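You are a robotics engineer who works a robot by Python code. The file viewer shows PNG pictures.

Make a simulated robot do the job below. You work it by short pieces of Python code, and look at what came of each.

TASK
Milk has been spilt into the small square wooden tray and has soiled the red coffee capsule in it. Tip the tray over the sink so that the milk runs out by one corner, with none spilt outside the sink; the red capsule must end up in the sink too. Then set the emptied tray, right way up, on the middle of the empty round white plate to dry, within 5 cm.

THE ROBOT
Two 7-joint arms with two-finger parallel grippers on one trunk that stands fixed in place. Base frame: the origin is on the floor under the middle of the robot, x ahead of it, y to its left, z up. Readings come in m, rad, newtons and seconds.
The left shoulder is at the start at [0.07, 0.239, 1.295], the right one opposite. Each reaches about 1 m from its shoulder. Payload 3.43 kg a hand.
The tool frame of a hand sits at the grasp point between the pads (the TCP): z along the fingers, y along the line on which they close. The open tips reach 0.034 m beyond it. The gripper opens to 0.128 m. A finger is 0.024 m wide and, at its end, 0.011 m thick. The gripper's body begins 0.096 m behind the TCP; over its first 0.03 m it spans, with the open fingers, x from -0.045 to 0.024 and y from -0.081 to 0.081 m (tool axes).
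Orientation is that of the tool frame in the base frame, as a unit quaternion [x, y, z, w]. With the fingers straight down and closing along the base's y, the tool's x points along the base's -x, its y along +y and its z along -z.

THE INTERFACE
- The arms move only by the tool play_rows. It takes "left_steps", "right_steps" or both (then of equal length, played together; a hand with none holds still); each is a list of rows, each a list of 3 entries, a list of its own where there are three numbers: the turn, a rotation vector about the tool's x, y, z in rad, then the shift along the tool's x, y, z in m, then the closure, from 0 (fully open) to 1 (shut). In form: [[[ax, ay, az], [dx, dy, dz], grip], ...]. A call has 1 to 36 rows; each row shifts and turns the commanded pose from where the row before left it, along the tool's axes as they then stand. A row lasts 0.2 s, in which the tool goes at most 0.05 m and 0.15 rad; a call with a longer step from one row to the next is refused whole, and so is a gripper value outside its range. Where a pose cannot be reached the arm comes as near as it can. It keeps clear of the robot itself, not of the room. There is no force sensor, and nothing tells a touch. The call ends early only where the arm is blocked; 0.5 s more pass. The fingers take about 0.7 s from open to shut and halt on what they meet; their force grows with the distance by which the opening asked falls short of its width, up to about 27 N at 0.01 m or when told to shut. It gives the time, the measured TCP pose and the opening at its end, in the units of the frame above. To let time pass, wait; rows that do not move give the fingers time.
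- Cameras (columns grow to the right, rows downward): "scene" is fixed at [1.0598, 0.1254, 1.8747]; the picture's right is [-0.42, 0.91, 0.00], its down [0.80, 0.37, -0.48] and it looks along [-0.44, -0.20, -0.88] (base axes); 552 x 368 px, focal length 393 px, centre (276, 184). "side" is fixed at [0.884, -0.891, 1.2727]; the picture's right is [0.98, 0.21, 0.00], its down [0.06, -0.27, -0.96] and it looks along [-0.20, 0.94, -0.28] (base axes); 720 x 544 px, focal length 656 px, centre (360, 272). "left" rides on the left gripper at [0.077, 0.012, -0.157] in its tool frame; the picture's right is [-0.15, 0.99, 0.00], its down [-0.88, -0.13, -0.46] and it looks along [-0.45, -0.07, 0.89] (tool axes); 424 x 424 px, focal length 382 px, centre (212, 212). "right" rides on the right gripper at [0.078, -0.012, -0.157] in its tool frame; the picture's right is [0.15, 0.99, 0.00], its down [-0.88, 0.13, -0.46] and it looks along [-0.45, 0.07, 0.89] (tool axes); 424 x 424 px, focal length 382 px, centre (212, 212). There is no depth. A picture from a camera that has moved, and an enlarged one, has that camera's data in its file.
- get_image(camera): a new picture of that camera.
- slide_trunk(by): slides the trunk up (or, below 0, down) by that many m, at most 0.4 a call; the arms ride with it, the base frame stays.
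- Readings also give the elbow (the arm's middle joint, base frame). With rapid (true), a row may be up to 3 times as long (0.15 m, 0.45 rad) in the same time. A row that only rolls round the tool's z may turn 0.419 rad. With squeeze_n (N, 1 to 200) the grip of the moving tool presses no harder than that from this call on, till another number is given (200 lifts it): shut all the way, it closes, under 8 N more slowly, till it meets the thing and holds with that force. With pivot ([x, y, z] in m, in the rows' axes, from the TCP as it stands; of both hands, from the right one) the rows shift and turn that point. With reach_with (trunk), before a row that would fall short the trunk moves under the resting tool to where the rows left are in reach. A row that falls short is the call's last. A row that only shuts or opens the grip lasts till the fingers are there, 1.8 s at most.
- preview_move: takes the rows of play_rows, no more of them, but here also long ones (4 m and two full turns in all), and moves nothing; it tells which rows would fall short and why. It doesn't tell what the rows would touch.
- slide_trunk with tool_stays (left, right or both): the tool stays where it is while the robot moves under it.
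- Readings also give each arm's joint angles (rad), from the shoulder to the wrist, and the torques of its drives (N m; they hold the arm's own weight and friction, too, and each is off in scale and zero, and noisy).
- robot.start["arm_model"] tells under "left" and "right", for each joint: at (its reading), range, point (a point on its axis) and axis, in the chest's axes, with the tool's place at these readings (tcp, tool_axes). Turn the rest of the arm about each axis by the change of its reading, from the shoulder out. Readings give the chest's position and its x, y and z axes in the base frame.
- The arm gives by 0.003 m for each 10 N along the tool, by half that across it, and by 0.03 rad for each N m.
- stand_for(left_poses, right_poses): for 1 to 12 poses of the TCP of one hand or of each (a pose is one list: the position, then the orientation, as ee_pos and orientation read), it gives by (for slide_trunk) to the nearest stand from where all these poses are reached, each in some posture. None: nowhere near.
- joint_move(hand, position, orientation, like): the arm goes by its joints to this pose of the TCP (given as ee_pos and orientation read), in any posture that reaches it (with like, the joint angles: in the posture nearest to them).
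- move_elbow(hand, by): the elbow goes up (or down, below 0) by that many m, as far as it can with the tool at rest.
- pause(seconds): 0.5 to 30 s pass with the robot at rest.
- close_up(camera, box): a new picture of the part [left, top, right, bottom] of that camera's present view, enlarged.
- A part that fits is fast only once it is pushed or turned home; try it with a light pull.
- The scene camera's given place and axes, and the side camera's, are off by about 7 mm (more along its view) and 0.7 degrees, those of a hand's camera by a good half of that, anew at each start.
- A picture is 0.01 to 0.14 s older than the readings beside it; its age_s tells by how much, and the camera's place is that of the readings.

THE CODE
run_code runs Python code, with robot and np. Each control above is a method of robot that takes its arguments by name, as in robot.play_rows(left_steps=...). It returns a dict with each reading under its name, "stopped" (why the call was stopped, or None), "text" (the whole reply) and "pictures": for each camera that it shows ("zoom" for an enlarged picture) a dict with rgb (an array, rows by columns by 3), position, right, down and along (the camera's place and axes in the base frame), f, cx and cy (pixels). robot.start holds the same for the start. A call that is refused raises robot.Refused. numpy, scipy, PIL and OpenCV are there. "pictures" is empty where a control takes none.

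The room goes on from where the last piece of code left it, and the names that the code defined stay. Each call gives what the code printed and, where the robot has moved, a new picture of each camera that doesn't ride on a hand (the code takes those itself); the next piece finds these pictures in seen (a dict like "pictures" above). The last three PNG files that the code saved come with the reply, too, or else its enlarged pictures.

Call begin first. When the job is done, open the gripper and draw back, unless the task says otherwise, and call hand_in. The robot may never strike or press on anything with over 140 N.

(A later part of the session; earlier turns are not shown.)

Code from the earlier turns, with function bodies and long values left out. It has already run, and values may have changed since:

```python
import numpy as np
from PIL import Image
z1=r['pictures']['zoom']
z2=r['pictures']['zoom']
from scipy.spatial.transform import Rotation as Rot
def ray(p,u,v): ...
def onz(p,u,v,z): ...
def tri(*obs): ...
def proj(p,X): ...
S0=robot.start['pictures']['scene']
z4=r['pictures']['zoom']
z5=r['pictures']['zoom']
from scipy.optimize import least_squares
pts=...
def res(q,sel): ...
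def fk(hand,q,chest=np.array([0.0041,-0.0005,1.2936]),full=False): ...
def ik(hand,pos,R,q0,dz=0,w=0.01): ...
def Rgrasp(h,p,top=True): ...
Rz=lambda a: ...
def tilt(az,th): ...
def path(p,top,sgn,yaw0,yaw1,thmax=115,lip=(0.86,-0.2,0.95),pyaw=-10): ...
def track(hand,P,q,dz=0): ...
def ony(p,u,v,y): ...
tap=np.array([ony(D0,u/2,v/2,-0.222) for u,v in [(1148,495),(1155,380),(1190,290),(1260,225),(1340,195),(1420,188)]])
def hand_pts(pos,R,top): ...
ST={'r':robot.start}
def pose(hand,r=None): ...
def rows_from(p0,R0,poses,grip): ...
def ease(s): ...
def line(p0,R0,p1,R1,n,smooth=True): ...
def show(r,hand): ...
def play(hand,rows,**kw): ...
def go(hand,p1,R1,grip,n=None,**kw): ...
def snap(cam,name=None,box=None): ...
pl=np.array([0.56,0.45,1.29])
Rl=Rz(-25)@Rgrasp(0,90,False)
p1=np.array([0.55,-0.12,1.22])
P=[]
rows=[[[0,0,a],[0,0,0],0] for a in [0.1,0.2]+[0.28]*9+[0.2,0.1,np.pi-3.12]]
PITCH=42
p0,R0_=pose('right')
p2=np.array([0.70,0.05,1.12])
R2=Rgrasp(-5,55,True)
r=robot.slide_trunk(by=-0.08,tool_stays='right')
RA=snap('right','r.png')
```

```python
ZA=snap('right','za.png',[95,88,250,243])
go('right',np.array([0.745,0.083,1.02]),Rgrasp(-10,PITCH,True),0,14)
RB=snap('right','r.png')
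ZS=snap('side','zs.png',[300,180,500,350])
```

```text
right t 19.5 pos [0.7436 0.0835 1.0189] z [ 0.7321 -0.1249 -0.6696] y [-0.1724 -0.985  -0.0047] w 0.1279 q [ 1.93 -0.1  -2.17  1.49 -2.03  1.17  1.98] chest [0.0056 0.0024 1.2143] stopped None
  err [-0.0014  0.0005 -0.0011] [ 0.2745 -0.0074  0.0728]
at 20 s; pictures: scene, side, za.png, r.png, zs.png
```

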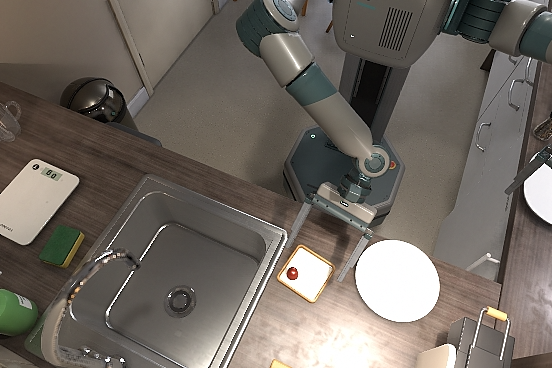

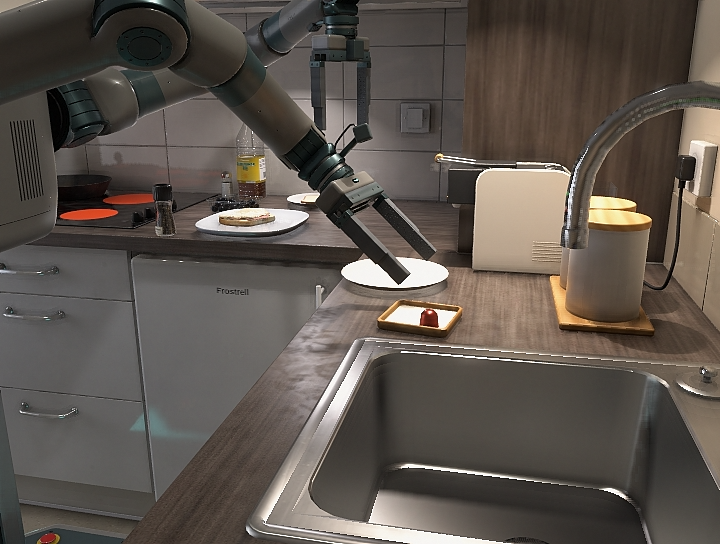

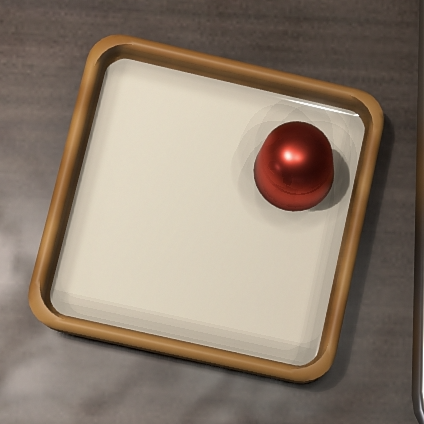

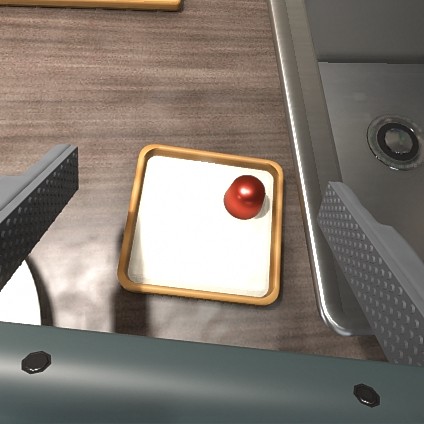

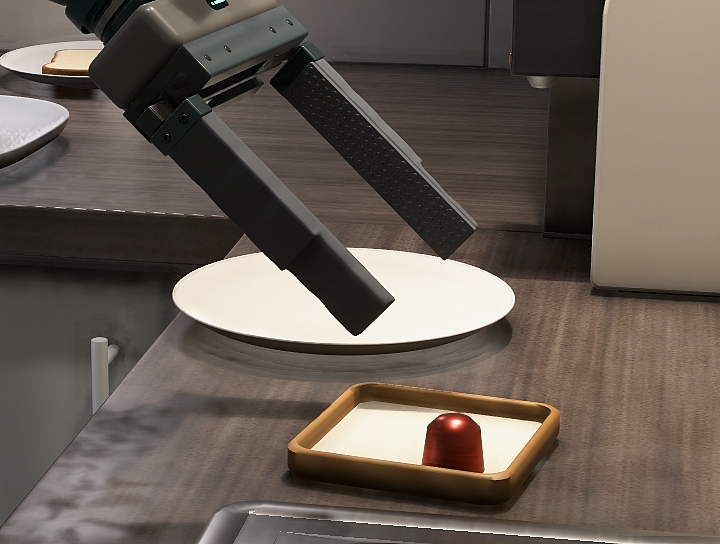

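```python
p,R=pose('right')
for loc,uv in [((-0.012,-0.064,0.034),(444,260)),((0.012,-0.064,0.034),(477,229)),((-0.012,0.075,0.034),(356,335)),((0.012,0.075,0.034),(395,299))]:
    X=p+R@np.array(loc);print(loc,X,proj(ZS,X),uv, (np.array(uv)-proj(ZS,X))*np.linalg.norm(X-ZS['position'])/ZS['f'])
for loc in [(-0.012,-0.064,0.034),(0.012,-0.064,0.034),(-0.012,0.064,0.034),(0.012,0.064,0.034)]:
    X=p+R@np.array(loc);print(loc,proj(RB,X))
ZB=snap('right','zb.png',[105,130,295,320])
ZF=snap('right','zf1.png',[40,130,120,210]);ZF2=snap('right','zf2.png',[295,160,375,240])
```

```text
(-0.012, -0.064, 0.034) [0.7716 0.1437 0.9875] [436.5371 269.0374] (444, 260) [ 0.0038 -0.0046]
(0.012, -0.064, 0.034) [0.7874 0.1409 1.0053] [467.988  238.2949] (477, 229) [ 0.0046 -0.0047]
(-0.012, 0.075, 0.034) [0.7477 0.0068 0.9869] [348.6641 346.0787] (356, 335) [ 0.0033 -0.005 ]
(0.012, 0.075, 0.034) [0.7635 0.0039 1.0047] [383.2495 312.1709] (395, 299) [ 0.0053 -0.0059]
(-0.012, -0.064, 0.034) [ 92.5798 184.777 ]
(0.012, -0.064, 0.034) [ 92.9539 142.2855]
(-0.012, 0.064, 0.034) [320.9267 215.8958]
(0.012, 0.064, 0.034) [333.3188 176.8397]
at 20 s; pictures: zb.png, zf1.png, zf2.png
```

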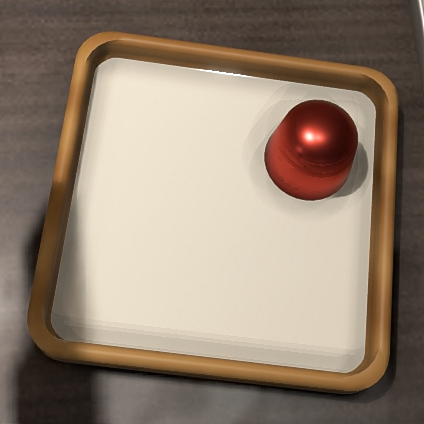

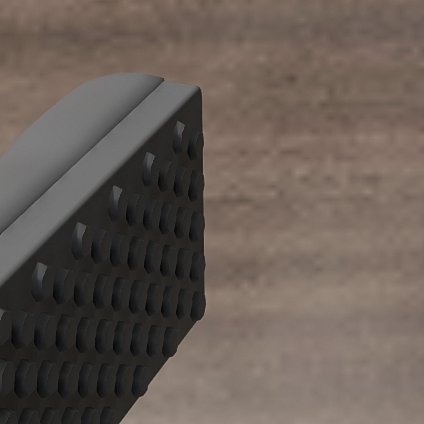

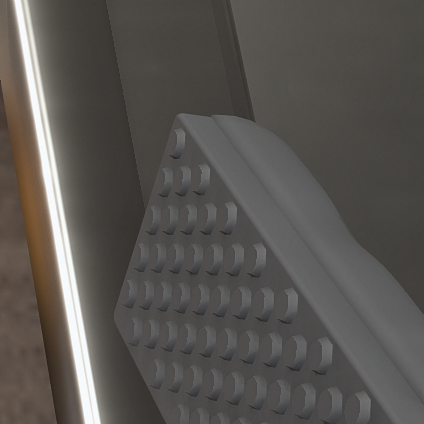

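```python
def corr(p,c):
    # c: 6-vector in camera axes (shift, turn)
    B=np.c_[p['right'],p['down'],p['along']]
    B2=B@Rot.from_rotvec(c[3:]).as_matrix()
    q=dict(p);q['position']=p['position']+B@c[:3];q['right'],q['down'],q['along']=B2.T
    return q
pB,RBt=pose('right')
obsT=[('right',ZA,dict(C=(103,46),D=(372,103),A=(319,370),B=(42,313))),
      ('right',ZB,dict(C=(92,43),D=(384,80),A=(372,378),B=(42,342))),
      ('side',z2,dict(A=(115,327),B=(245,213),C=(603,259),D=(507,386))),
      ('scene',z1,dict(A=(254,83),B=(390,168),C=(302,307),D=(165,211)))]
obsF=[('side',ZS,pB+RBt@np.array(l),uv) for l,uv in [((-0.012,-0.065,0.034),(444,261)),((0.012,-0.065,0.034),(478,229)),((-0.012,0.075,0.034),(356,337)),((0.012,0.075,0.034),(397,299))]]
obsF+=[('right',RB,pB+RBt@np.array(l),uv) for l,uv in [((0.012,-0.065,0.034),(78.1,146.2)),((-0.012,-0.065,0.034),(78.7,190)),((0.012,0.065,0.034),(329,181.5)),((-0.012,0.065,0.034),(316.5,220))]]
sg=dict(A=(-1,-1),B=(-1,1),C=(1,1),D=(1,-1))
def unpack(x): return dict(right=x[6:12],side=x[12:18],scene=x[18:24])
def resid(x):
    cs=unpack(x);out=[]
    for cam,p,d in obsT:
        q=corr(p,cs[cam])
        for k,uv in d.items():
            X=x[:3]+Rz(x[3])@np.array([sg[k][0]*x[4],sg[k][1]*x[5],0])
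            out+=list((proj(q,X)-uv)*np.linalg.norm(X-q['position'])/q['f']/0.001)
    for cam,p,X,uv in obsF:
        q=corr(p,cs[cam]);out+=list((proj(q,X)-uv)*np.linalg.norm(X-q['position'])/q['f']/0.0008)
    for cam,s in [('right',0.6),('side',1),('scene',1)]:
        out+=list(cs[cam]/(s*np.array([0.005,0.005,0.01,0.008,0.008,0.008])))
    return np.array(out)
s=least_squares(resid,np.r_[0.775,0.078,0.92,-10,0.05,0.05,np.zeros(18)])
cov=np.linalg.inv(s.jac.T@s.jac)
print(s.x[:6],np.sqrt(np.diag(cov))[:6]);CS=unpack(s.x);print(CS);print(s.fun.round(1))
TR=s.x[:6].copy()
q=corr(ZB,CS['right'])
for uv in [(73,70),(50,200),(28,322),(398,110),(394,240),(389,355),(130,32),(350,62),(70,362),(340,393)]:
    print(uv,Rz(-TR[3])@(onz(q,*uv,TR[2]-0.003)-TR[:3]))
```

```text
[ 0.7739  0.0707  0.9229 -9.5877  0.0505  0.0498] [0.0006 0.0006 0.0008 0.2684 0.0003 0.0003]
{'right': array([ 0.0043, -0.0034,  0.0048, -0.0038,  0.002 ,  0.0035]), 'side': array([-0.0039,  0.0041,  0.0031, -0.001 , -0.0001, -0.0073]), 'scene': array([-0.001 , -0.0025,  0.0031,  0.0065, -0.0043, -0.002 ])}
[ 0.5 -0.3  0.1  0.5  0.1  0.7 -0.8  0.5  0.4 -0.1 -0.5  0.4  0.1 -0.4 -0.1 -0.4  0.9  0.4 -0.6 -0.2  0.2  0.1  0.4 -0.4  0.  -0.5 -0.3  0.6  0.7 -0.6 -0.4
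  0.4  1.1 -0.8 -0.3  0.1  0.9 -0.7 -2.5  1.7  0.1 -0.2  0.1 -0.6  0.  -0.5  0.1  0.3  1.4 -1.1  0.8 -0.8  0.4  0.7 -0.8  0.8  0.3 -0.1 -0.  -0.9 -0.2 -0.5
  0.3  0.8 -0.5 -0.2]
(73, 70) [ 0.0408  0.0553 -0.003 ]
(50, 200) [-0.0058  0.0552 -0.003 ]
(28, 322) [-0.0449  0.0552 -0.003 ]
(398, 110) [ 0.0417 -0.0564 -0.003 ]
(394, 240) [-0.0053 -0.0562 -0.003 ]
(389, 355) [-0.0428 -0.0556 -0.003 ]
(130, 32) [ 0.0581  0.0385 -0.003 ]
(350, 62) [ 0.0579 -0.0388 -0.003 ]
(70, 362) [-0.0553  0.0409 -0.003 ]
(340, 393) [-0.0559 -0.0408 -0.003 ]
at 20 s; pictures: none, as the robot has not moved
```

```python
import cv2
from scipy.ndimage import map_coordinates,gaussian_filter
def samp(p,X):
    d=X-p['position'];z=d@p['along']
    u=p['cx']+p['f']*(d@p['right'])/z;v=p['cy']+p['f']*(d@p['down'])/z
    g=p['rgb'].astype(float).mean(2)
    return map_coordinates(g,[v-0.5,u-0.5],order=1)
def sweep(pa,pb,xs,ys,zs):
    out=[]
    for z in zs:
        X=np.stack(np.meshgrid(xs,ys,[z],indexing='ij'),-1)[:,:,0]
        a=samp(pa,X);b=samp(pb,X);a=a-gaussian_filter(a,6);b=b-gaussian_filter(b,6)
        out.append((a*b).sum()/np.sqrt((a*a).sum()*(b*b).sum()))
    i=np.argmax(out);return zs[i],out[i]
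a,b,c,d=corr(RA,CS['right']),corr(RB,CS['right']),corr(ZS,CS['side']),corr(z1,CS['scene'])
xs=np.arange(0.85,0.90,0.0007);ys=np.arange(0.04,0.13,0.0007);zs=np.arange(0.88,0.93,0.0005)
print(sweep(a,b,xs,ys,zs),sweep(a,c,xs,ys,zs),sweep(b,c,xs,ys,zs),sweep(b,d,xs,ys,zs))
q=corr(z2,CS['side'])
def onplane(p,u,v,P0,n):
    o,dd=ray(p,u,v);return o+dd*((P0-o)@n)/(dd@n)
Rt=Rz(TR[3])
for uv in [(300,362),(300,372),(300,413),(150,393),(460,432)]:
    print('near wall',uv,onplane(q,*uv,TR[:3]+Rt@[0,-0.0555,0],Rt[:,1]))
for uv in [(400,226),(400,236),(400,259)]:
    print('far inner wall',uv,onplane(q,*uv,TR[:3]+Rt@[0,0.049,0],Rt[:,1]))
print('milk',tri((q,257,244),(corr(ZB,CS['right']),52,333),(corr(ZA,CS['right']),53,303)))
print('counter corner',tri((corr(z4,CS['side']),219,120),(corr(S0,CS['scene']),501,284)))
pts=[(corr(z4,CS['side']),pts[0][1]),(corr(z5,CS['scene']),pts[1][1])]
s=least_squares(res,[0.7,0.3,0.92,0.1],args=((0,1),)); print('plate',s.x,np.std(s.fun))
im=z2['rgb'].astype(float)/255
Image.fromarray((np.clip(im**0.55,0,1)*255).astype(np.uint8)).save('z2g.png')
```

```text
(np.float64(0.9079999999999969), np.float64(0.9476032195481414)) (np.float64(0.9084999999999969), np.float64(0.5796198041656633)) (np.float64(0.9084999999999969), np.float64(0.6292980808583227)) (np.float64(0.9084999999999969), np.float64(0.048251618230039296))
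near wall (300, 362) [0.7638 0.0161 0.9232]
near wall (300, 372) [0.7639 0.0161 0.9206]
near wall (300, 413) [0.7642 0.0161 0.9098]
near wall (150, 393) [0.7254 0.0226 0.9092]
near wall (460, 432) [0.8044 0.0093 0.911 ]
far inner wall (400, 226) [0.7766 0.12   0.9252]
far inner wall (400, 236) [0.7767 0.1199 0.9223]
far inner wall (400, 259) [0.7769 0.1199 0.9158]
milk (array([0.737 , 0.1257, 0.9149]), [0.0001, 0.001, 0.001])
counter corner (array([0.5972, 0.5139, 0.9095]), [0.0018, 0.0018])
plate [0.698  0.2762 0.9287 0.1003] 0.0015861930636374764
at 20 s; pictures: z2g.png
```

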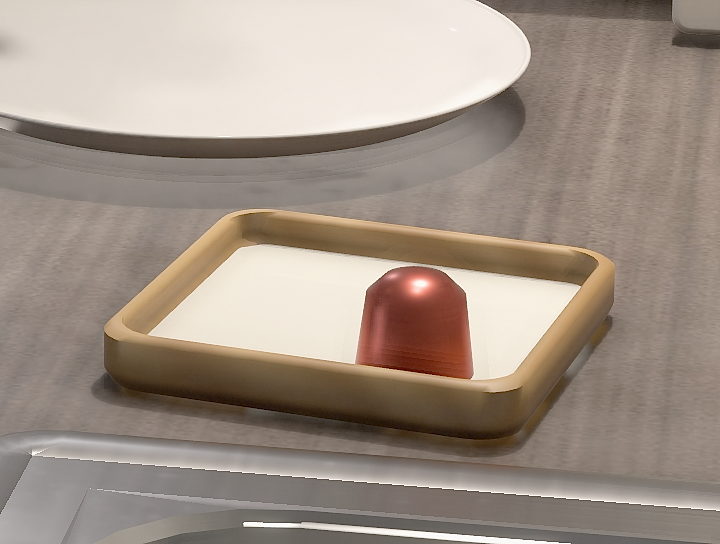

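```python
print('sink edge',[onz(corr(RB,CS['right']),*uv,0.909) for uv in [(300,220),(315,290),(283,120)]])
YAW=-9.6
Rg=Rgrasp(YAW,PITCH,True)
G=np.array([0.774,0.0705,0.9428])+Rz(YAW)@[-0.016,0,0]
print(G)
go('right',G+[0,0,0.022],Rg,0,10)
RC=snap('right','r.png');ZS2=snap('side','zs.png',[340,250,490,363]);ZC=snap('scene','zc.png',[250,215,370,307])
```

```text
sink edge [array([ 0.7757, -0.004 ,  0.909 ]), array([ 0.7217, -0.0067,  0.909 ]), array([ 0.8662, -0.0034,  0.909 ])]
[0.7582 0.0732 0.9428]
right t 21.9 pos [0.7585 0.0731 0.9659] z [ 0.736  -0.1301 -0.6643] y [-0.1702 -0.9854  0.0044] w 0.1279 q [ 1.8  -0.09 -2.17  1.44 -2.15  1.18  1.98] chest [0.0046 0.0021 1.2166] stopped None
  err [ 0.0003 -0.0001  0.0011] [-0.3123 -0.3191 -0.197 ]
at 22 s; pictures: scene, side, r.png, zs.png, zc.png
```

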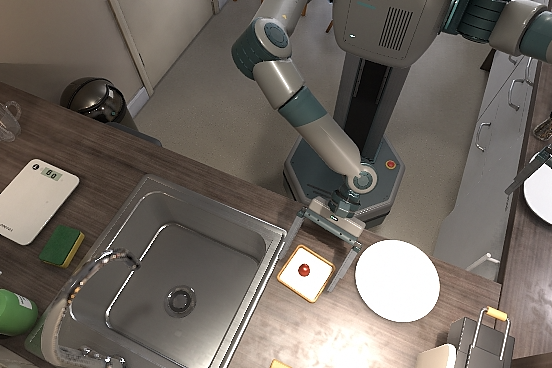

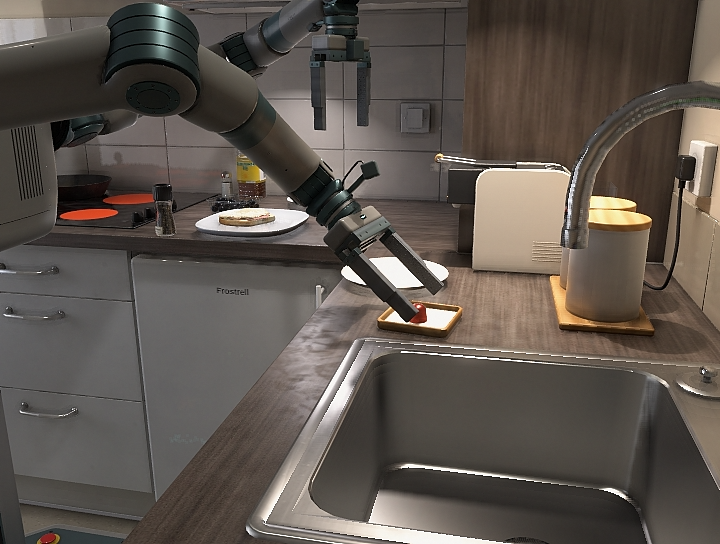

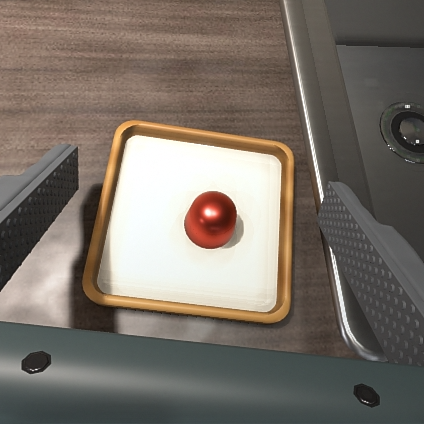

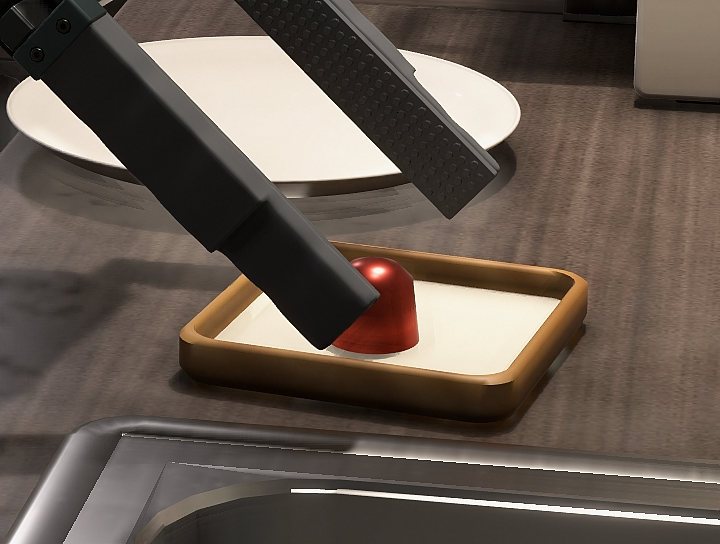

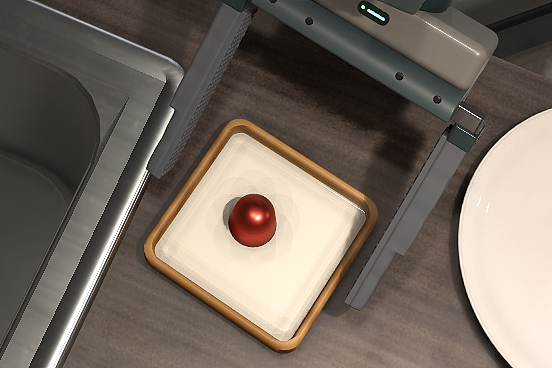

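```python
for cam,p,d in [('right',RC,dict(C=(121,126),D=(289,150),A=(282,315),B=(90,297))),('side',ZS2,dict(A=(188,331),C=(578,278),D=(498,380))),('scene',ZC,dict(A=(238,124),B=(372,208),C=(288,346),D=(151,250)))]:
    q=corr(p,CS[cam])
    for k,uv in d.items():
        X=TR[:3]+Rz(TR[3])@np.array([sg[k][0]*TR[4],sg[k][1]*TR[5],0]);print(cam,k,uv,proj(q,X).round(1))
q=corr(RC,CS['right'])
print([onz(q,*uv,0.909) for uv in [(279,10),(297,110),(312,190),(335,320)]])
print([onz(corr(ZA,CS['right']),*uv,0.909) for uv in [(418,30),(415,200),(412,370)]])
print([onz(corr(RA,CS['right']),*uv,0.909) for uv in [(250,10),(248,120),(246,230)]])
print([ony(corr(ZS2,CS['side']),*uv,-0.013) for uv in [(110,418),(300,433),(600,455)]])
print([onz(corr(ZC,CS['scene']),*uv,0.909) for uv in [(55,365),(100,280),(140,200),(183,85)]])
```

```text
right C (121, 126) [123.7 127.3]
right D (289, 150) [284.2 149.7]
right A (282, 315) [280.3 315.3]
right B (90, 297) [ 89.8 295.1]
side A (188, 331) [190.9 334. ]
side C (578, 278) [579.  278.7]
side D (498, 380) [502.8 378.6]
scene A (238, 124) [238.  122.2]
scene B (372, 208) [373.5 208.9]
scene C (288, 346) [287. 346.]
scene D (151, 250) [148.4 251.7]
[array([ 0.9474, -0.0062,  0.909 ]), array([ 0.8546, -0.0061,  0.909 ]), array([ 0.7934, -0.0064,  0.909 ]), array([ 0.7121, -0.006 ,  0.909 ])]
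[array([ 0.8514, -0.0057,  0.909 ]), array([ 0.7839, -0.0056,  0.909 ]), array([ 0.7193, -0.0056,  0.909 ])]
[array([ 0.9536, -0.0065,  0.909 ]), array([ 0.8283, -0.0063,  0.909 ]), array([ 0.7124, -0.0061,  0.909 ])]
[array([ 0.6989, -0.013 ,  0.9097]), array([ 0.7573, -0.013 ,  0.9102]), array([ 0.8467, -0.013 ,  0.9114])]
[array([ 0.8976, -0.0104,  0.909 ]), array([ 0.8403, -0.008 ,  0.909 ]), array([ 0.7843, -0.007 ,  0.909 ]), array([ 0.7025, -0.0141,  0.909 ])]
at 22 s; pictures: none, as the robot has not moved
```

```python
play('right',[[[0,0,0],[0,0,0],0.04]]*2)
go('right',G+[0,0,0.006],Rg,0.04,7)
RD=snap('right','r.png');ZS3=snap('side','zs.png',[360,265,480,355])
```

```text
right t 22.4 pos [0.7604 0.0724 0.9648] z [ 0.7346 -0.1308 -0.6658] y [-0.172  -0.9851  0.0038] w 0.1231 q [ 1.8  -0.09 -2.17  1.44 -2.15  1.18  1.98] chest [0.0045 0.0021 1.2166] stopped None
right t 24.3 pos [0.7585 0.0733 0.9495] z [ 0.7323 -0.1226 -0.6699] y [-0.1641 -0.9864  0.0012] w 0.1231 q [ 1.78 -0.09 -2.18  1.44 -2.18  1.17  1.99] chest [0.0045 0.0022 1.2166] stopped None
  err [0.0003 0.0001 0.0007] [-0.0581  0.0682  0.1567]
at 24 s; pictures: scene, side, r.png, zs.png
```

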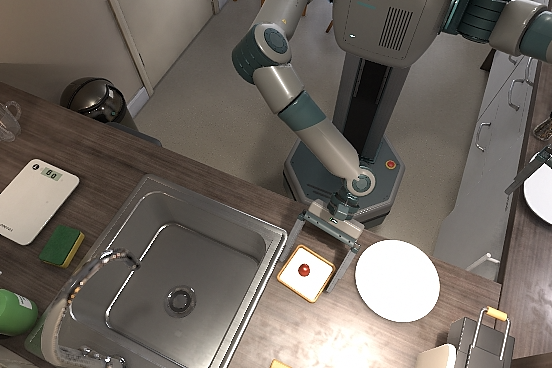

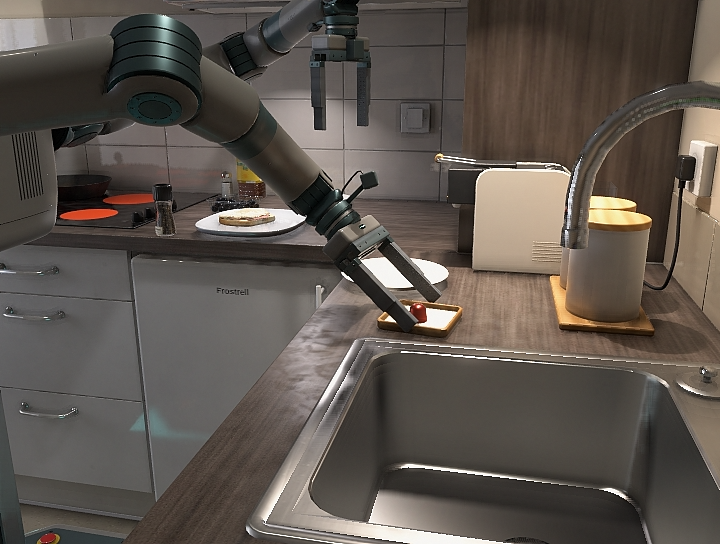

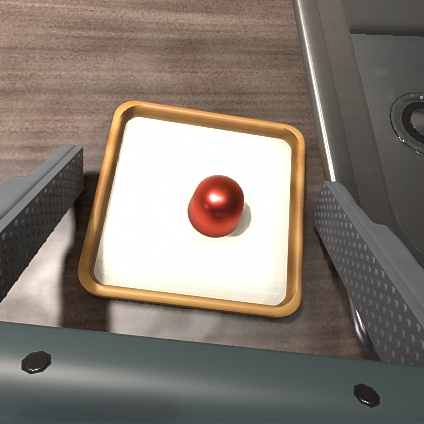

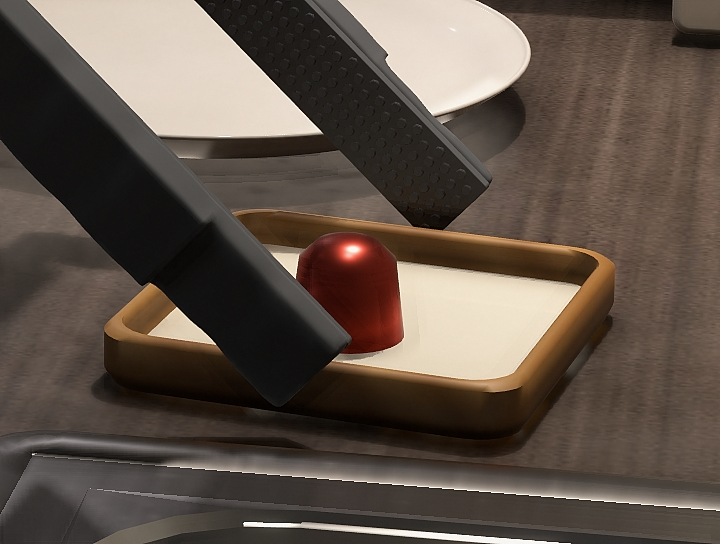

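```python
go('right',G+[0,0,-0.0003],Rg,0.04,5)
r=robot.pause(seconds=0.5);ST['r']=r;show(r,'right')
RD=snap('right','r.png');ZS3=snap('side','zs.png',[360,265,480,355])
```

```text
right t 25.6 pos [0.7571 0.073  0.9432] z [ 0.7323 -0.1226 -0.6699] y [-0.1641 -0.9864  0.0012] w 0.1231 q [ 1.76 -0.09 -2.18  1.44 -2.19  1.17  2.  ] chest [0.0045 0.0021 1.2166] stopped None
  err [-0.0011 -0.0002  0.0007] [-0.0581  0.0682  0.1567]
right t 26.1 pos [0.7571 0.0731 0.9431] z [ 0.7323 -0.1226 -0.6699] y [-0.1641 -0.9864  0.0012] w 0.1231 q [ 1.76 -0.09 -2.18  1.43 -2.19  1.17  2.  ] chest [0.0045 0.0021 1.2166] stopped None
at 26 s; pictures: scene, side, r.png, zs.png
```

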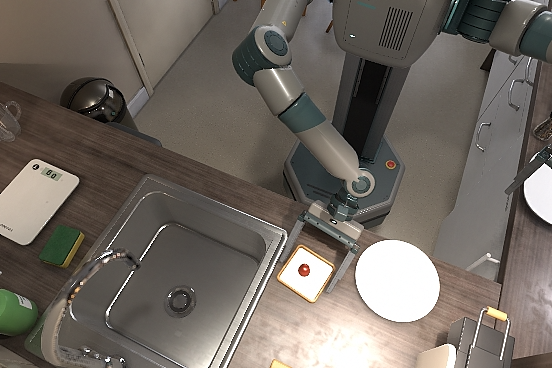

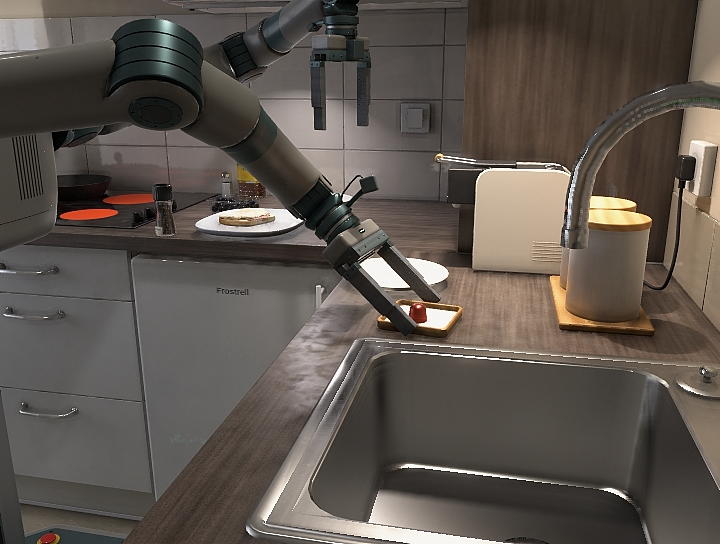

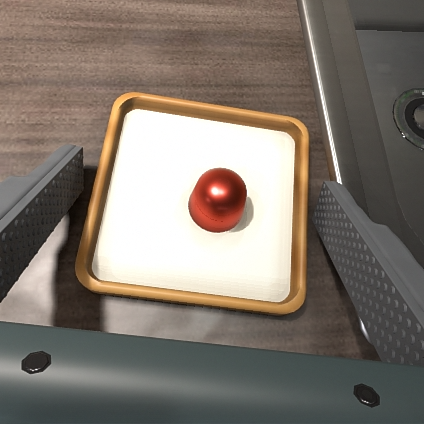

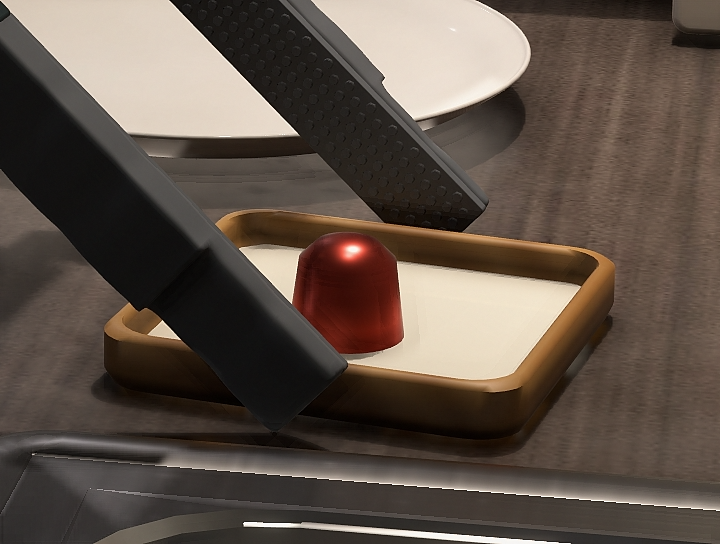

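```python
Z=[0,0,0]
play('right',[[Z,Z,g] for g in [0.07,0.10,0.13,0.16,0.19,0.22,0.25]],squeeze_n=6)
play('right',[[Z,Z,0.3]]*3,squeeze_n=20)
play('right',[[Z,Z,1]]*2)
RE=snap('right','r.png');ZS4=snap('side','zs.png',[360,265,480,355])
```

```text
right t 27.9 pos [0.7576 0.0727 0.9443] z [ 0.7321 -0.1234 -0.6699] y [-0.1659 -0.9861  0.0004] w 0.11 q [ 1.76 -0.09 -2.18  1.44 -2.19  1.17  2.  ] chest [0.0046 0.0021 1.2166] stopped None
right t 28.9 pos [0.7578 0.0728 0.9444] z [ 0.7325 -0.1218 -0.6698] y [-0.1623 -0.9867  0.002 ] w 0.1097 q [ 1.76 -0.09 -2.18  1.43 -2.18  1.17  2.  ] chest [0.0046 0.0022 1.2166] stopped None
right t 29.5 pos [0.7577 0.0728 0.9444] z [ 0.7325 -0.1218 -0.6698] y [-0.1623 -0.9867  0.002 ] w 0.1097 q [ 1.76 -0.09 -2.18  1.43 -2.19  1.17  2.  ] chest [0.0046 0.0021 1.2166] stopped None
at 30 s; pictures: scene, side, r.png, zs.png
```

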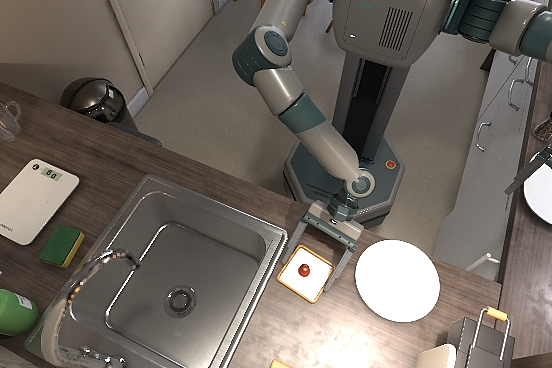

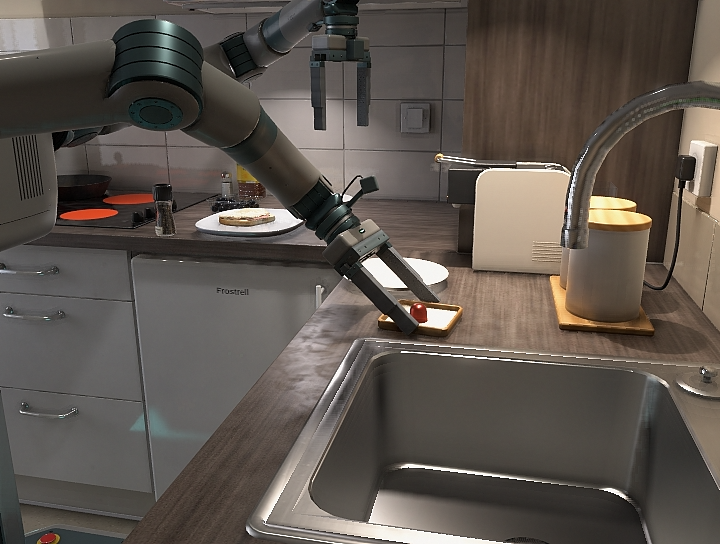

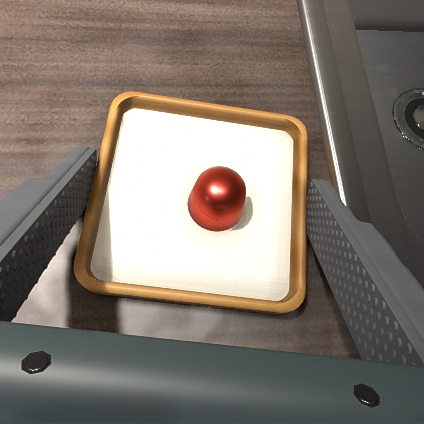

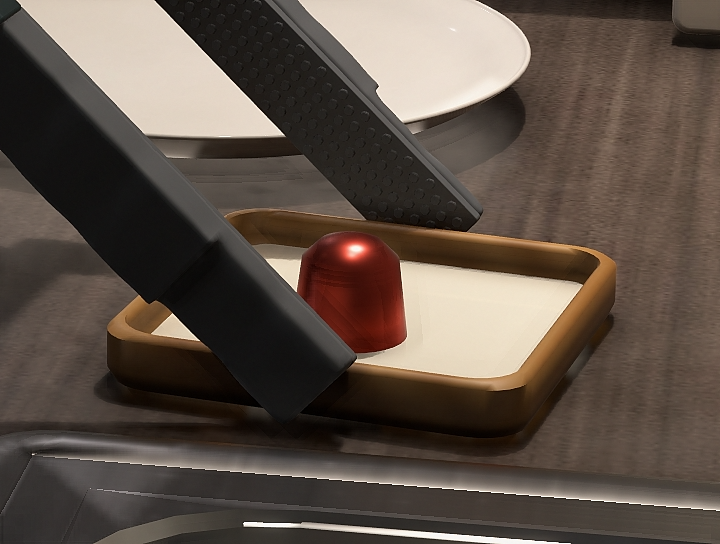

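```python
pg,Rgg=pose('right')
T_R=Rgg.T@Rz(-9.4); T_p=Rgg.T@(np.array([0.7746,0.0706,0.9237])-pg)   # tray frame in tool frame
def tray(r=None):
    p,R=pose('right',r);return p+R@T_p,R@T_R
def tool_for(o,Rt):
    R=Rt@T_R.T;return o-R@T_p,R
def tinfo():
    o,Rt=tray();n=Rt[:,2]
    print('tray centre',o,'tilt',np.degrees(np.arccos(n[2])).round(2),'toward (tray az)',np.degrees(np.arctan2(-Rt[2,1],-Rt[2,0])).round(1),'lip',o+Rt@np.array([0.052,-0.052,0]))
go('right',pg+[0,0,0.03],Rgg,1,14);tinfo()
RF=snap('right','r.png');ZS5=snap('side','zs.png',[360,250,480,340])
```

```text
right t 32.8 pos [0.7568 0.0737 0.973 ] z [ 0.7308 -0.1244 -0.6711] y [-0.1649 -0.9863  0.0032] w 0.1097 q [ 1.81 -0.08 -2.16  1.45 -2.14  1.18  1.97] chest [0.0044 0.0023 1.217 ] stopped None
  err [-0.0009  0.0009 -0.0014] [-0.0495  0.1089 -0.1547]
tray centre [0.7737 0.0714 0.9523] tilt 0.12 toward (tray az) 33.9 lip [0.8163 0.0115 0.9522]
at 33 s; pictures: scene, side, r.png, zs.png
```

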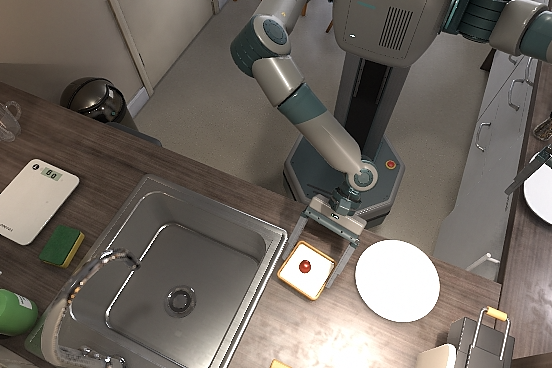

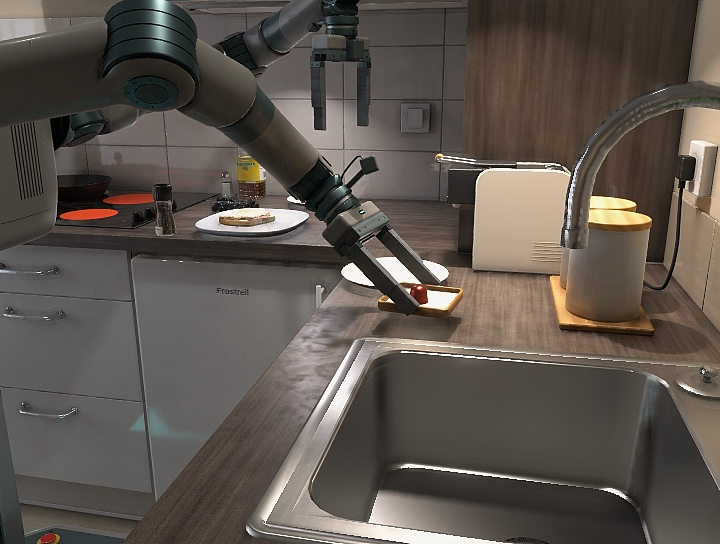

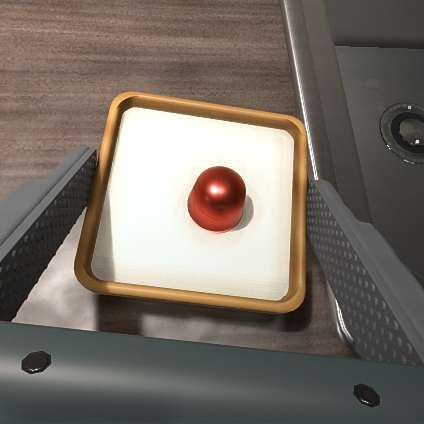

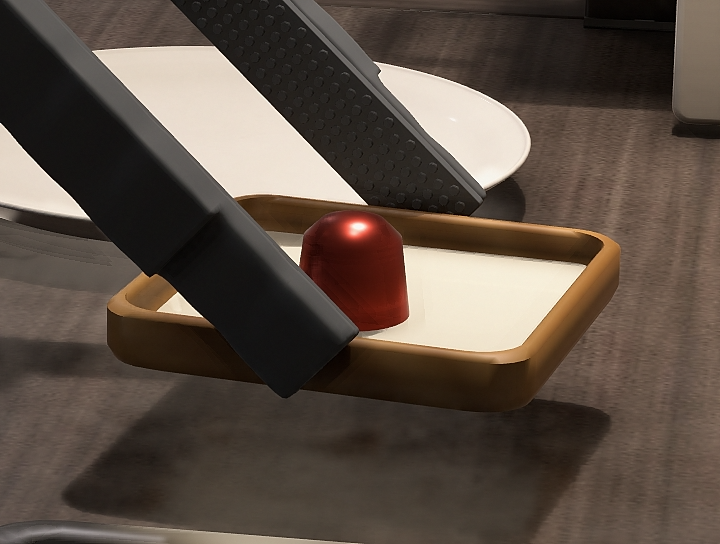

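```python
LIPc=np.array([0.052,-0.052,0])
LIP=np.array([0.875,-0.195,0.915])
def pour_pose(th):
    s=np.clip((th-10)/100,0,1)
    yaw=-15-32*s
    Rt=Rz(yaw)@tilt(-45,th)
    lip=LIP+np.array([-0.01*s,0,0.035*np.clip((th-70)/45,0,1)])
    return tool_for(lip-Rt@LIPc,Rt)
pa,Ra=pour_pose(0)
p0,R0_=pose('right')
over=pa.copy();over[2]=p0[2]
P=line(p0,R0_,over,Ra,6,False)+[(pa,Ra)]+[pour_pose(t) for t in range(10,121,10)]
print(robot.preview_move(right_steps=rows_from(p0,R0_,P,1))['text'])
Q,E=track('right',P,np.array(ST['r']['right_joint angles']),-0.077)
for (a,b),q,e in zip(P,Q,E):
    H=hand_pts(a,b,True)
    out=H[(H[:,0]<0.75)|(H[:,1]>-0.06)|(H[:,1]<-0.38)]
    print(a,q.round(2),round(e,4),'tap',np.min(np.linalg.norm(H[:,None]-tap,axis=2)).round(3),'low outside',out[:,2].min().round(3) if len(out) else None)
```

```text
every row is in reach
[0.7676 0.0402 0.973 ] [ 1.81 -0.03 -2.18  1.45 -2.15  1.15  1.95] 0.0 tap 0.299 low outside 0.941
[0.7784 0.0066 0.973 ] [ 1.82  0.03 -2.2   1.48 -2.17  1.13  1.95] 0.0 tap 0.273 low outside 0.941
[ 0.7892 -0.0269  0.973 ] [ 1.82  0.08 -2.21  1.49 -2.18  1.1   1.94] 0.0 tap 0.249 low outside 0.941
[ 0.8    -0.0604  0.973 ] [ 1.83  0.14 -2.23  1.5  -2.19  1.08  1.93] 0.0 tap 0.229 low outside 0.941
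[ 0.8108 -0.0939  0.973 ] [ 1.83  0.19 -2.25  1.5  -2.21  1.05  1.91] 0.0 tap 0.212 low outside 0.941
[ 0.8216 -0.1275  0.973 ] [ 1.83  0.24 -2.26  1.49 -2.21  1.02  1.88] 0.0 tap 0.2 low outside 0.964
[ 0.8216 -0.1275  0.9357] [ 1.77  0.23 -2.28  1.46 -2.27  1.    1.92] 0.0 tap 0.22 low outside 0.927
[ 0.8241 -0.1317  0.9502] [ 1.79  0.3  -2.21  1.44 -2.12  0.89  1.82] 0.0 tap 0.19 low outside 0.983
[ 0.83   -0.1355  0.9636] [ 1.78  0.35 -2.14  1.38 -1.93  0.84  1.71] 0.0 tap 0.162 low outside 0.997
[ 0.8362 -0.1419  0.9755] [ 1.76  0.4  -2.05  1.31 -1.74  0.81  1.6 ] 0.0 tap 0.139 low outside 1.008
[ 0.8422 -0.1507  0.9856] [ 1.72  0.45 -1.96  1.25 -1.57  0.8   1.5 ] 0.0 tap 0.128 low outside 1.017
[ 0.8476 -0.1615  0.9935] [ 1.67  0.49 -1.86  1.18 -1.42  0.8   1.41] 0.0 tap 0.11 low outside 1.022
[ 0.8519 -0.1741  0.9991] [ 1.61  0.54 -1.76  1.13 -1.29  0.79  1.34] 0.0 tap 0.085 low outside 1.025
[ 0.8549 -0.1878  1.0021] [ 1.55  0.58 -1.66  1.09 -1.16  0.79  1.28] 0.0 tap 0.075 low outside 1.024
[ 0.8564 -0.2022  1.0102] [ 1.48  0.63 -1.56  1.06 -1.04  0.78  1.24] 0.0 tap 0.078 low outside 1.027
[ 0.8562 -0.2166  1.0157] [ 1.4   0.67 -1.45  1.05 -0.92  0.75  1.19] 0.0 tap 0.074 low outside 1.025
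[ 0.8543 -0.2304  1.0186] [ 1.31  0.7  -1.34  1.06 -0.8   0.72  1.15] 0.0 tap 0.073 low outside 0.992
[ 0.8509 -0.2431  1.0191] [ 1.2   0.72 -1.21  1.08 -0.68  0.69  1.09] 0.0 tap 0.069 low outside 0.975
[ 0.8504 -0.255   1.0134] [ 1.09  0.69 -1.06  0.99 -0.54  0.77  0.96] 0.0 tap 0.077 low outside 0.953
at 33 s; pictures: scene, side
```

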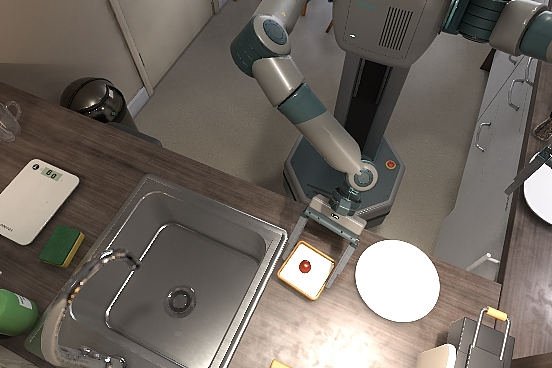

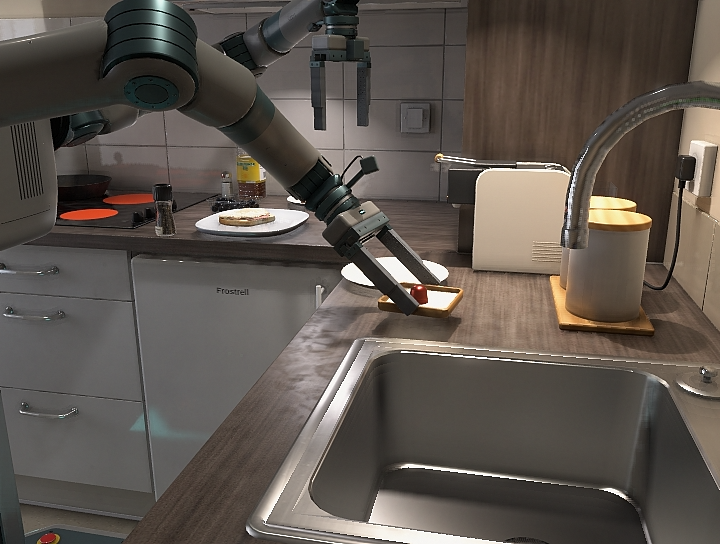

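```python
LIP=np.array([0.872,-0.215,0.918])
pa,Ra=pour_pose(0)
p0,R0_=pose('right')
over=pa.copy();over[2]=p0[2]
go('right',over,Ra,1,36);tinfo()
RG=snap('right','r.png')
```

```text
right t 40.2 pos [ 0.8187 -0.1483  0.9726] z [ 0.7195 -0.1915 -0.6676] y [-0.2567 -0.9665  0.0006] w 0.1097 q [ 1.81  0.32 -2.2   1.55 -2.28  1.06  1.86] chest [0.0048 0.0018 1.2182] stopped None
  err [ 0.0001 -0.0008 -0.0004] [ 0.0346 -0.1863  0.0668]
tray centre [ 0.8354 -0.1521  0.952 ] tilt 0.19 toward (tray az) -154.5 lip [ 0.8722 -0.2158  0.952 ]
at 40 s; pictures: scene, side, r.png
```

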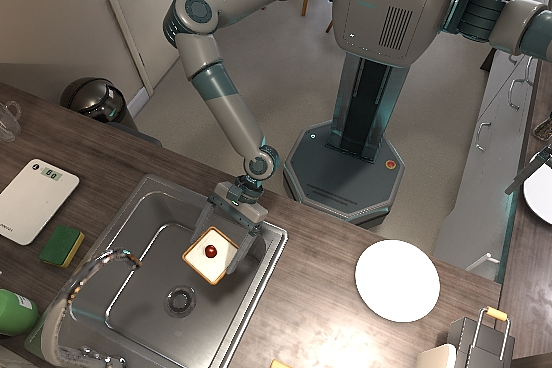

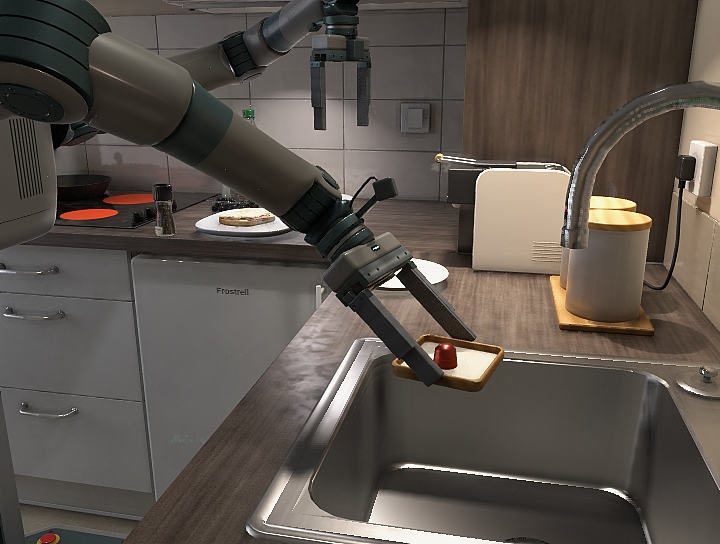

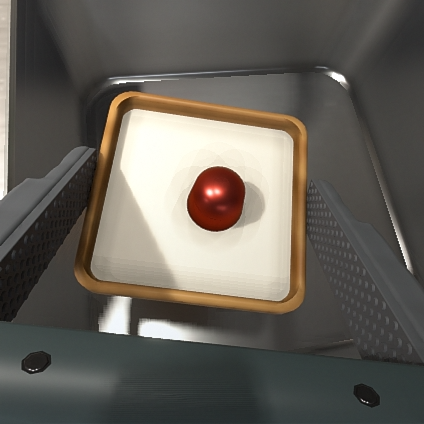

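```python
go('right',pa,Ra,1,12);tinfo()
def pour(t0,t1,n):
    p0,R0_=pose('right')
    P=[pour_pose(t0+(t1-t0)*(0.5-0.5*np.cos(np.pi*i/n))) for i in range(1,n+1)]
    r=play('right',rows_from(p0,R0_,P,1));tinfo();return r
pour(0,12,24)
RH=snap('right','r.png');ZS6=snap('side','zs.png',[350,320,570,486])
```

```text
right t 42.9 pos [ 0.818  -0.147   0.9396] z [ 0.7183 -0.1966 -0.6674] y [-0.2617 -0.9651  0.0026] w 0.1097 q [ 1.77  0.3  -2.23  1.53 -2.32  1.05  1.91] chest [0.0061 0.0015 1.2144] stopped None
  err [-0.0006  0.0005  0.0009] [-0.0808 -0.1714 -0.2333]
tray centre [ 0.8347 -0.1509  0.919 ] tilt 0.19 toward (tray az) 169.9 lip [ 0.8712 -0.2148  0.9192]
right t 47.8 pos [ 0.8222 -0.1529  0.9551] z [ 0.6385 -0.0674 -0.7666] y [-0.2748 -0.9505 -0.1453] w 0.1097 q [ 1.78  0.38 -2.14  1.49 -2.12  0.92  1.76] chest [0.0061 0.0014 1.2144] stopped None
tray centre [ 0.8365 -0.1529  0.9324] tilt 12.15 toward (tray az) -44.3 lip [ 0.8718 -0.2155  0.9169]
at 48 s; pictures: scene, side, r.png, zs.png
```

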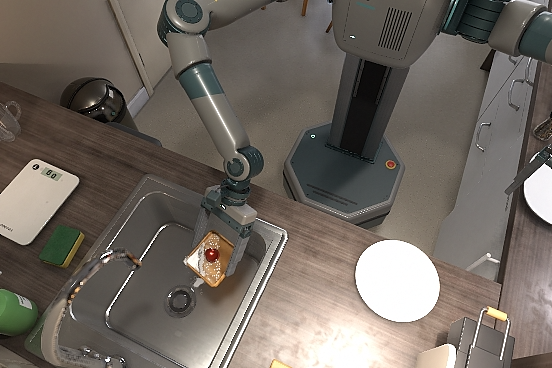

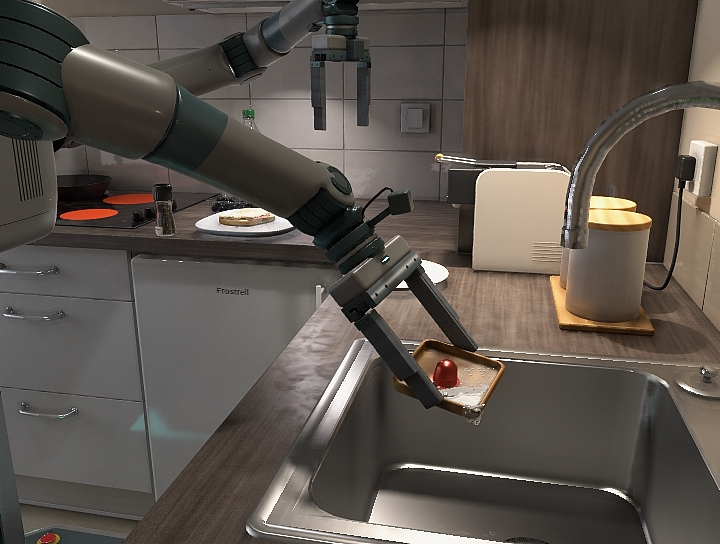

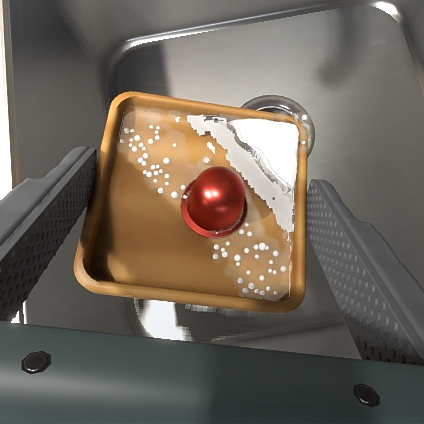

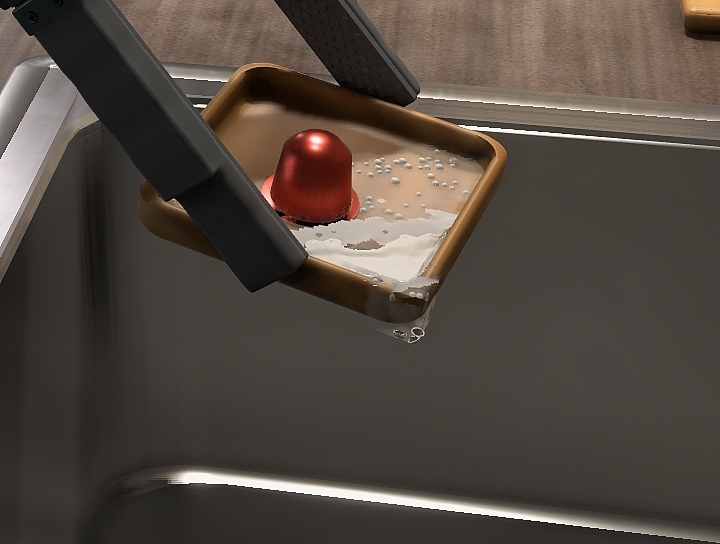

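```python
r=robot.pause(seconds=2);ST['r']=r
pour(12,25,26)
r=robot.pause(seconds=1.5);ST['r']=r
RH=snap('right','r.png');ZS6=snap('side','zs.png',[330,320,626,544])
```

```text
right t 59.5 pos [ 0.8296 -0.1585  0.9717] z [ 0.5583  0.0459 -0.8284] y [-0.3671 -0.8818 -0.2962] w 0.1097 q [ 1.78  0.44 -2.07  1.41 -1.86  0.84  1.65] chest [0.0055 0.0015 1.2113] stopped None
tray centre [ 0.8417 -0.1549  0.948 ] tilt 24.87 toward (tray az) -45.1 lip [ 0.87   -0.2153  0.9171]
at 61 s; pictures: scene, side, r.png, zs.png
```

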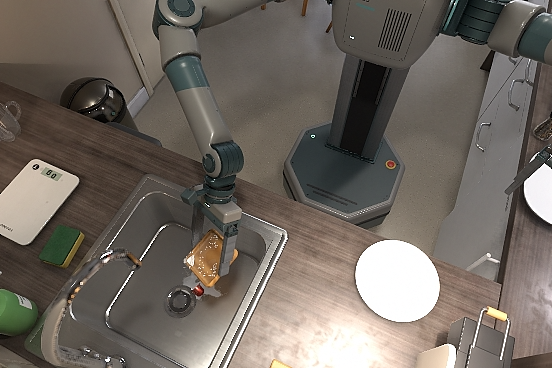

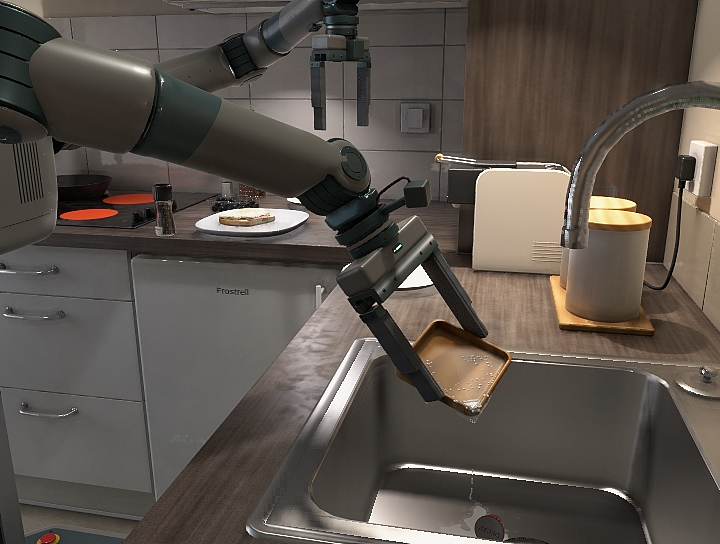

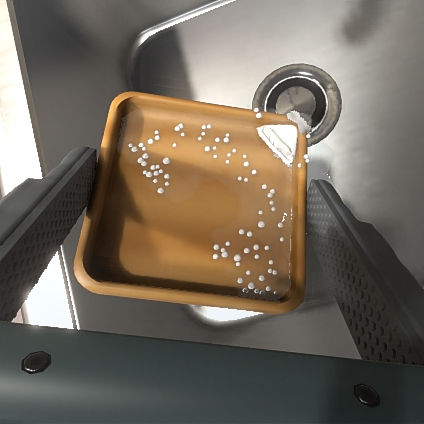

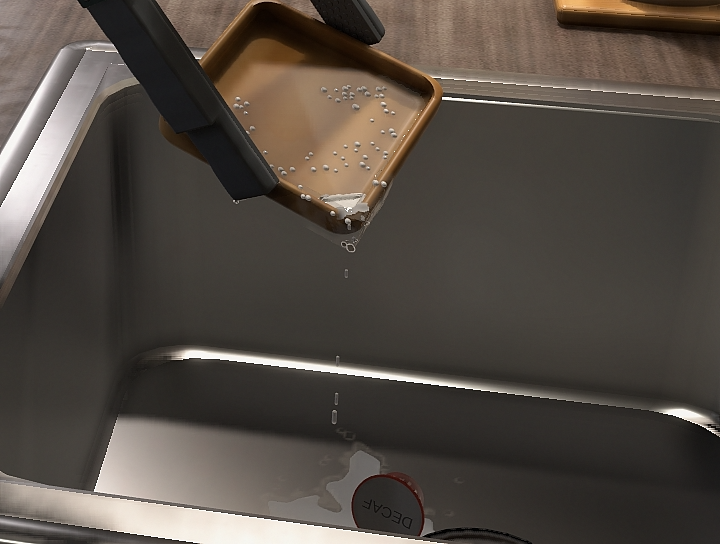

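```python
pour(25,65,36)
r=robot.pause(seconds=3);ST['r']=r
RH=snap('right','r.png');ZS6=snap('side','zs.png',[330,270,690,544])
```

```text
right t 68.9 pos [ 0.8513 -0.2017  1.0032] z [ 0.4278  0.4891 -0.7601] y [-0.6277 -0.4442 -0.6392] w 0.1097 q [ 1.61  0.61 -1.72  1.14 -1.2   0.8   1.3 ] chest [0.0058 0.001  1.211 ] stopped None
tray centre [ 0.8605 -0.1855  0.9839] tilt 65.1 toward (tray az) -44.8 lip [ 0.8669 -0.2158  0.9172]
at 72 s; pictures: scene, side, r.png, zs.png
```

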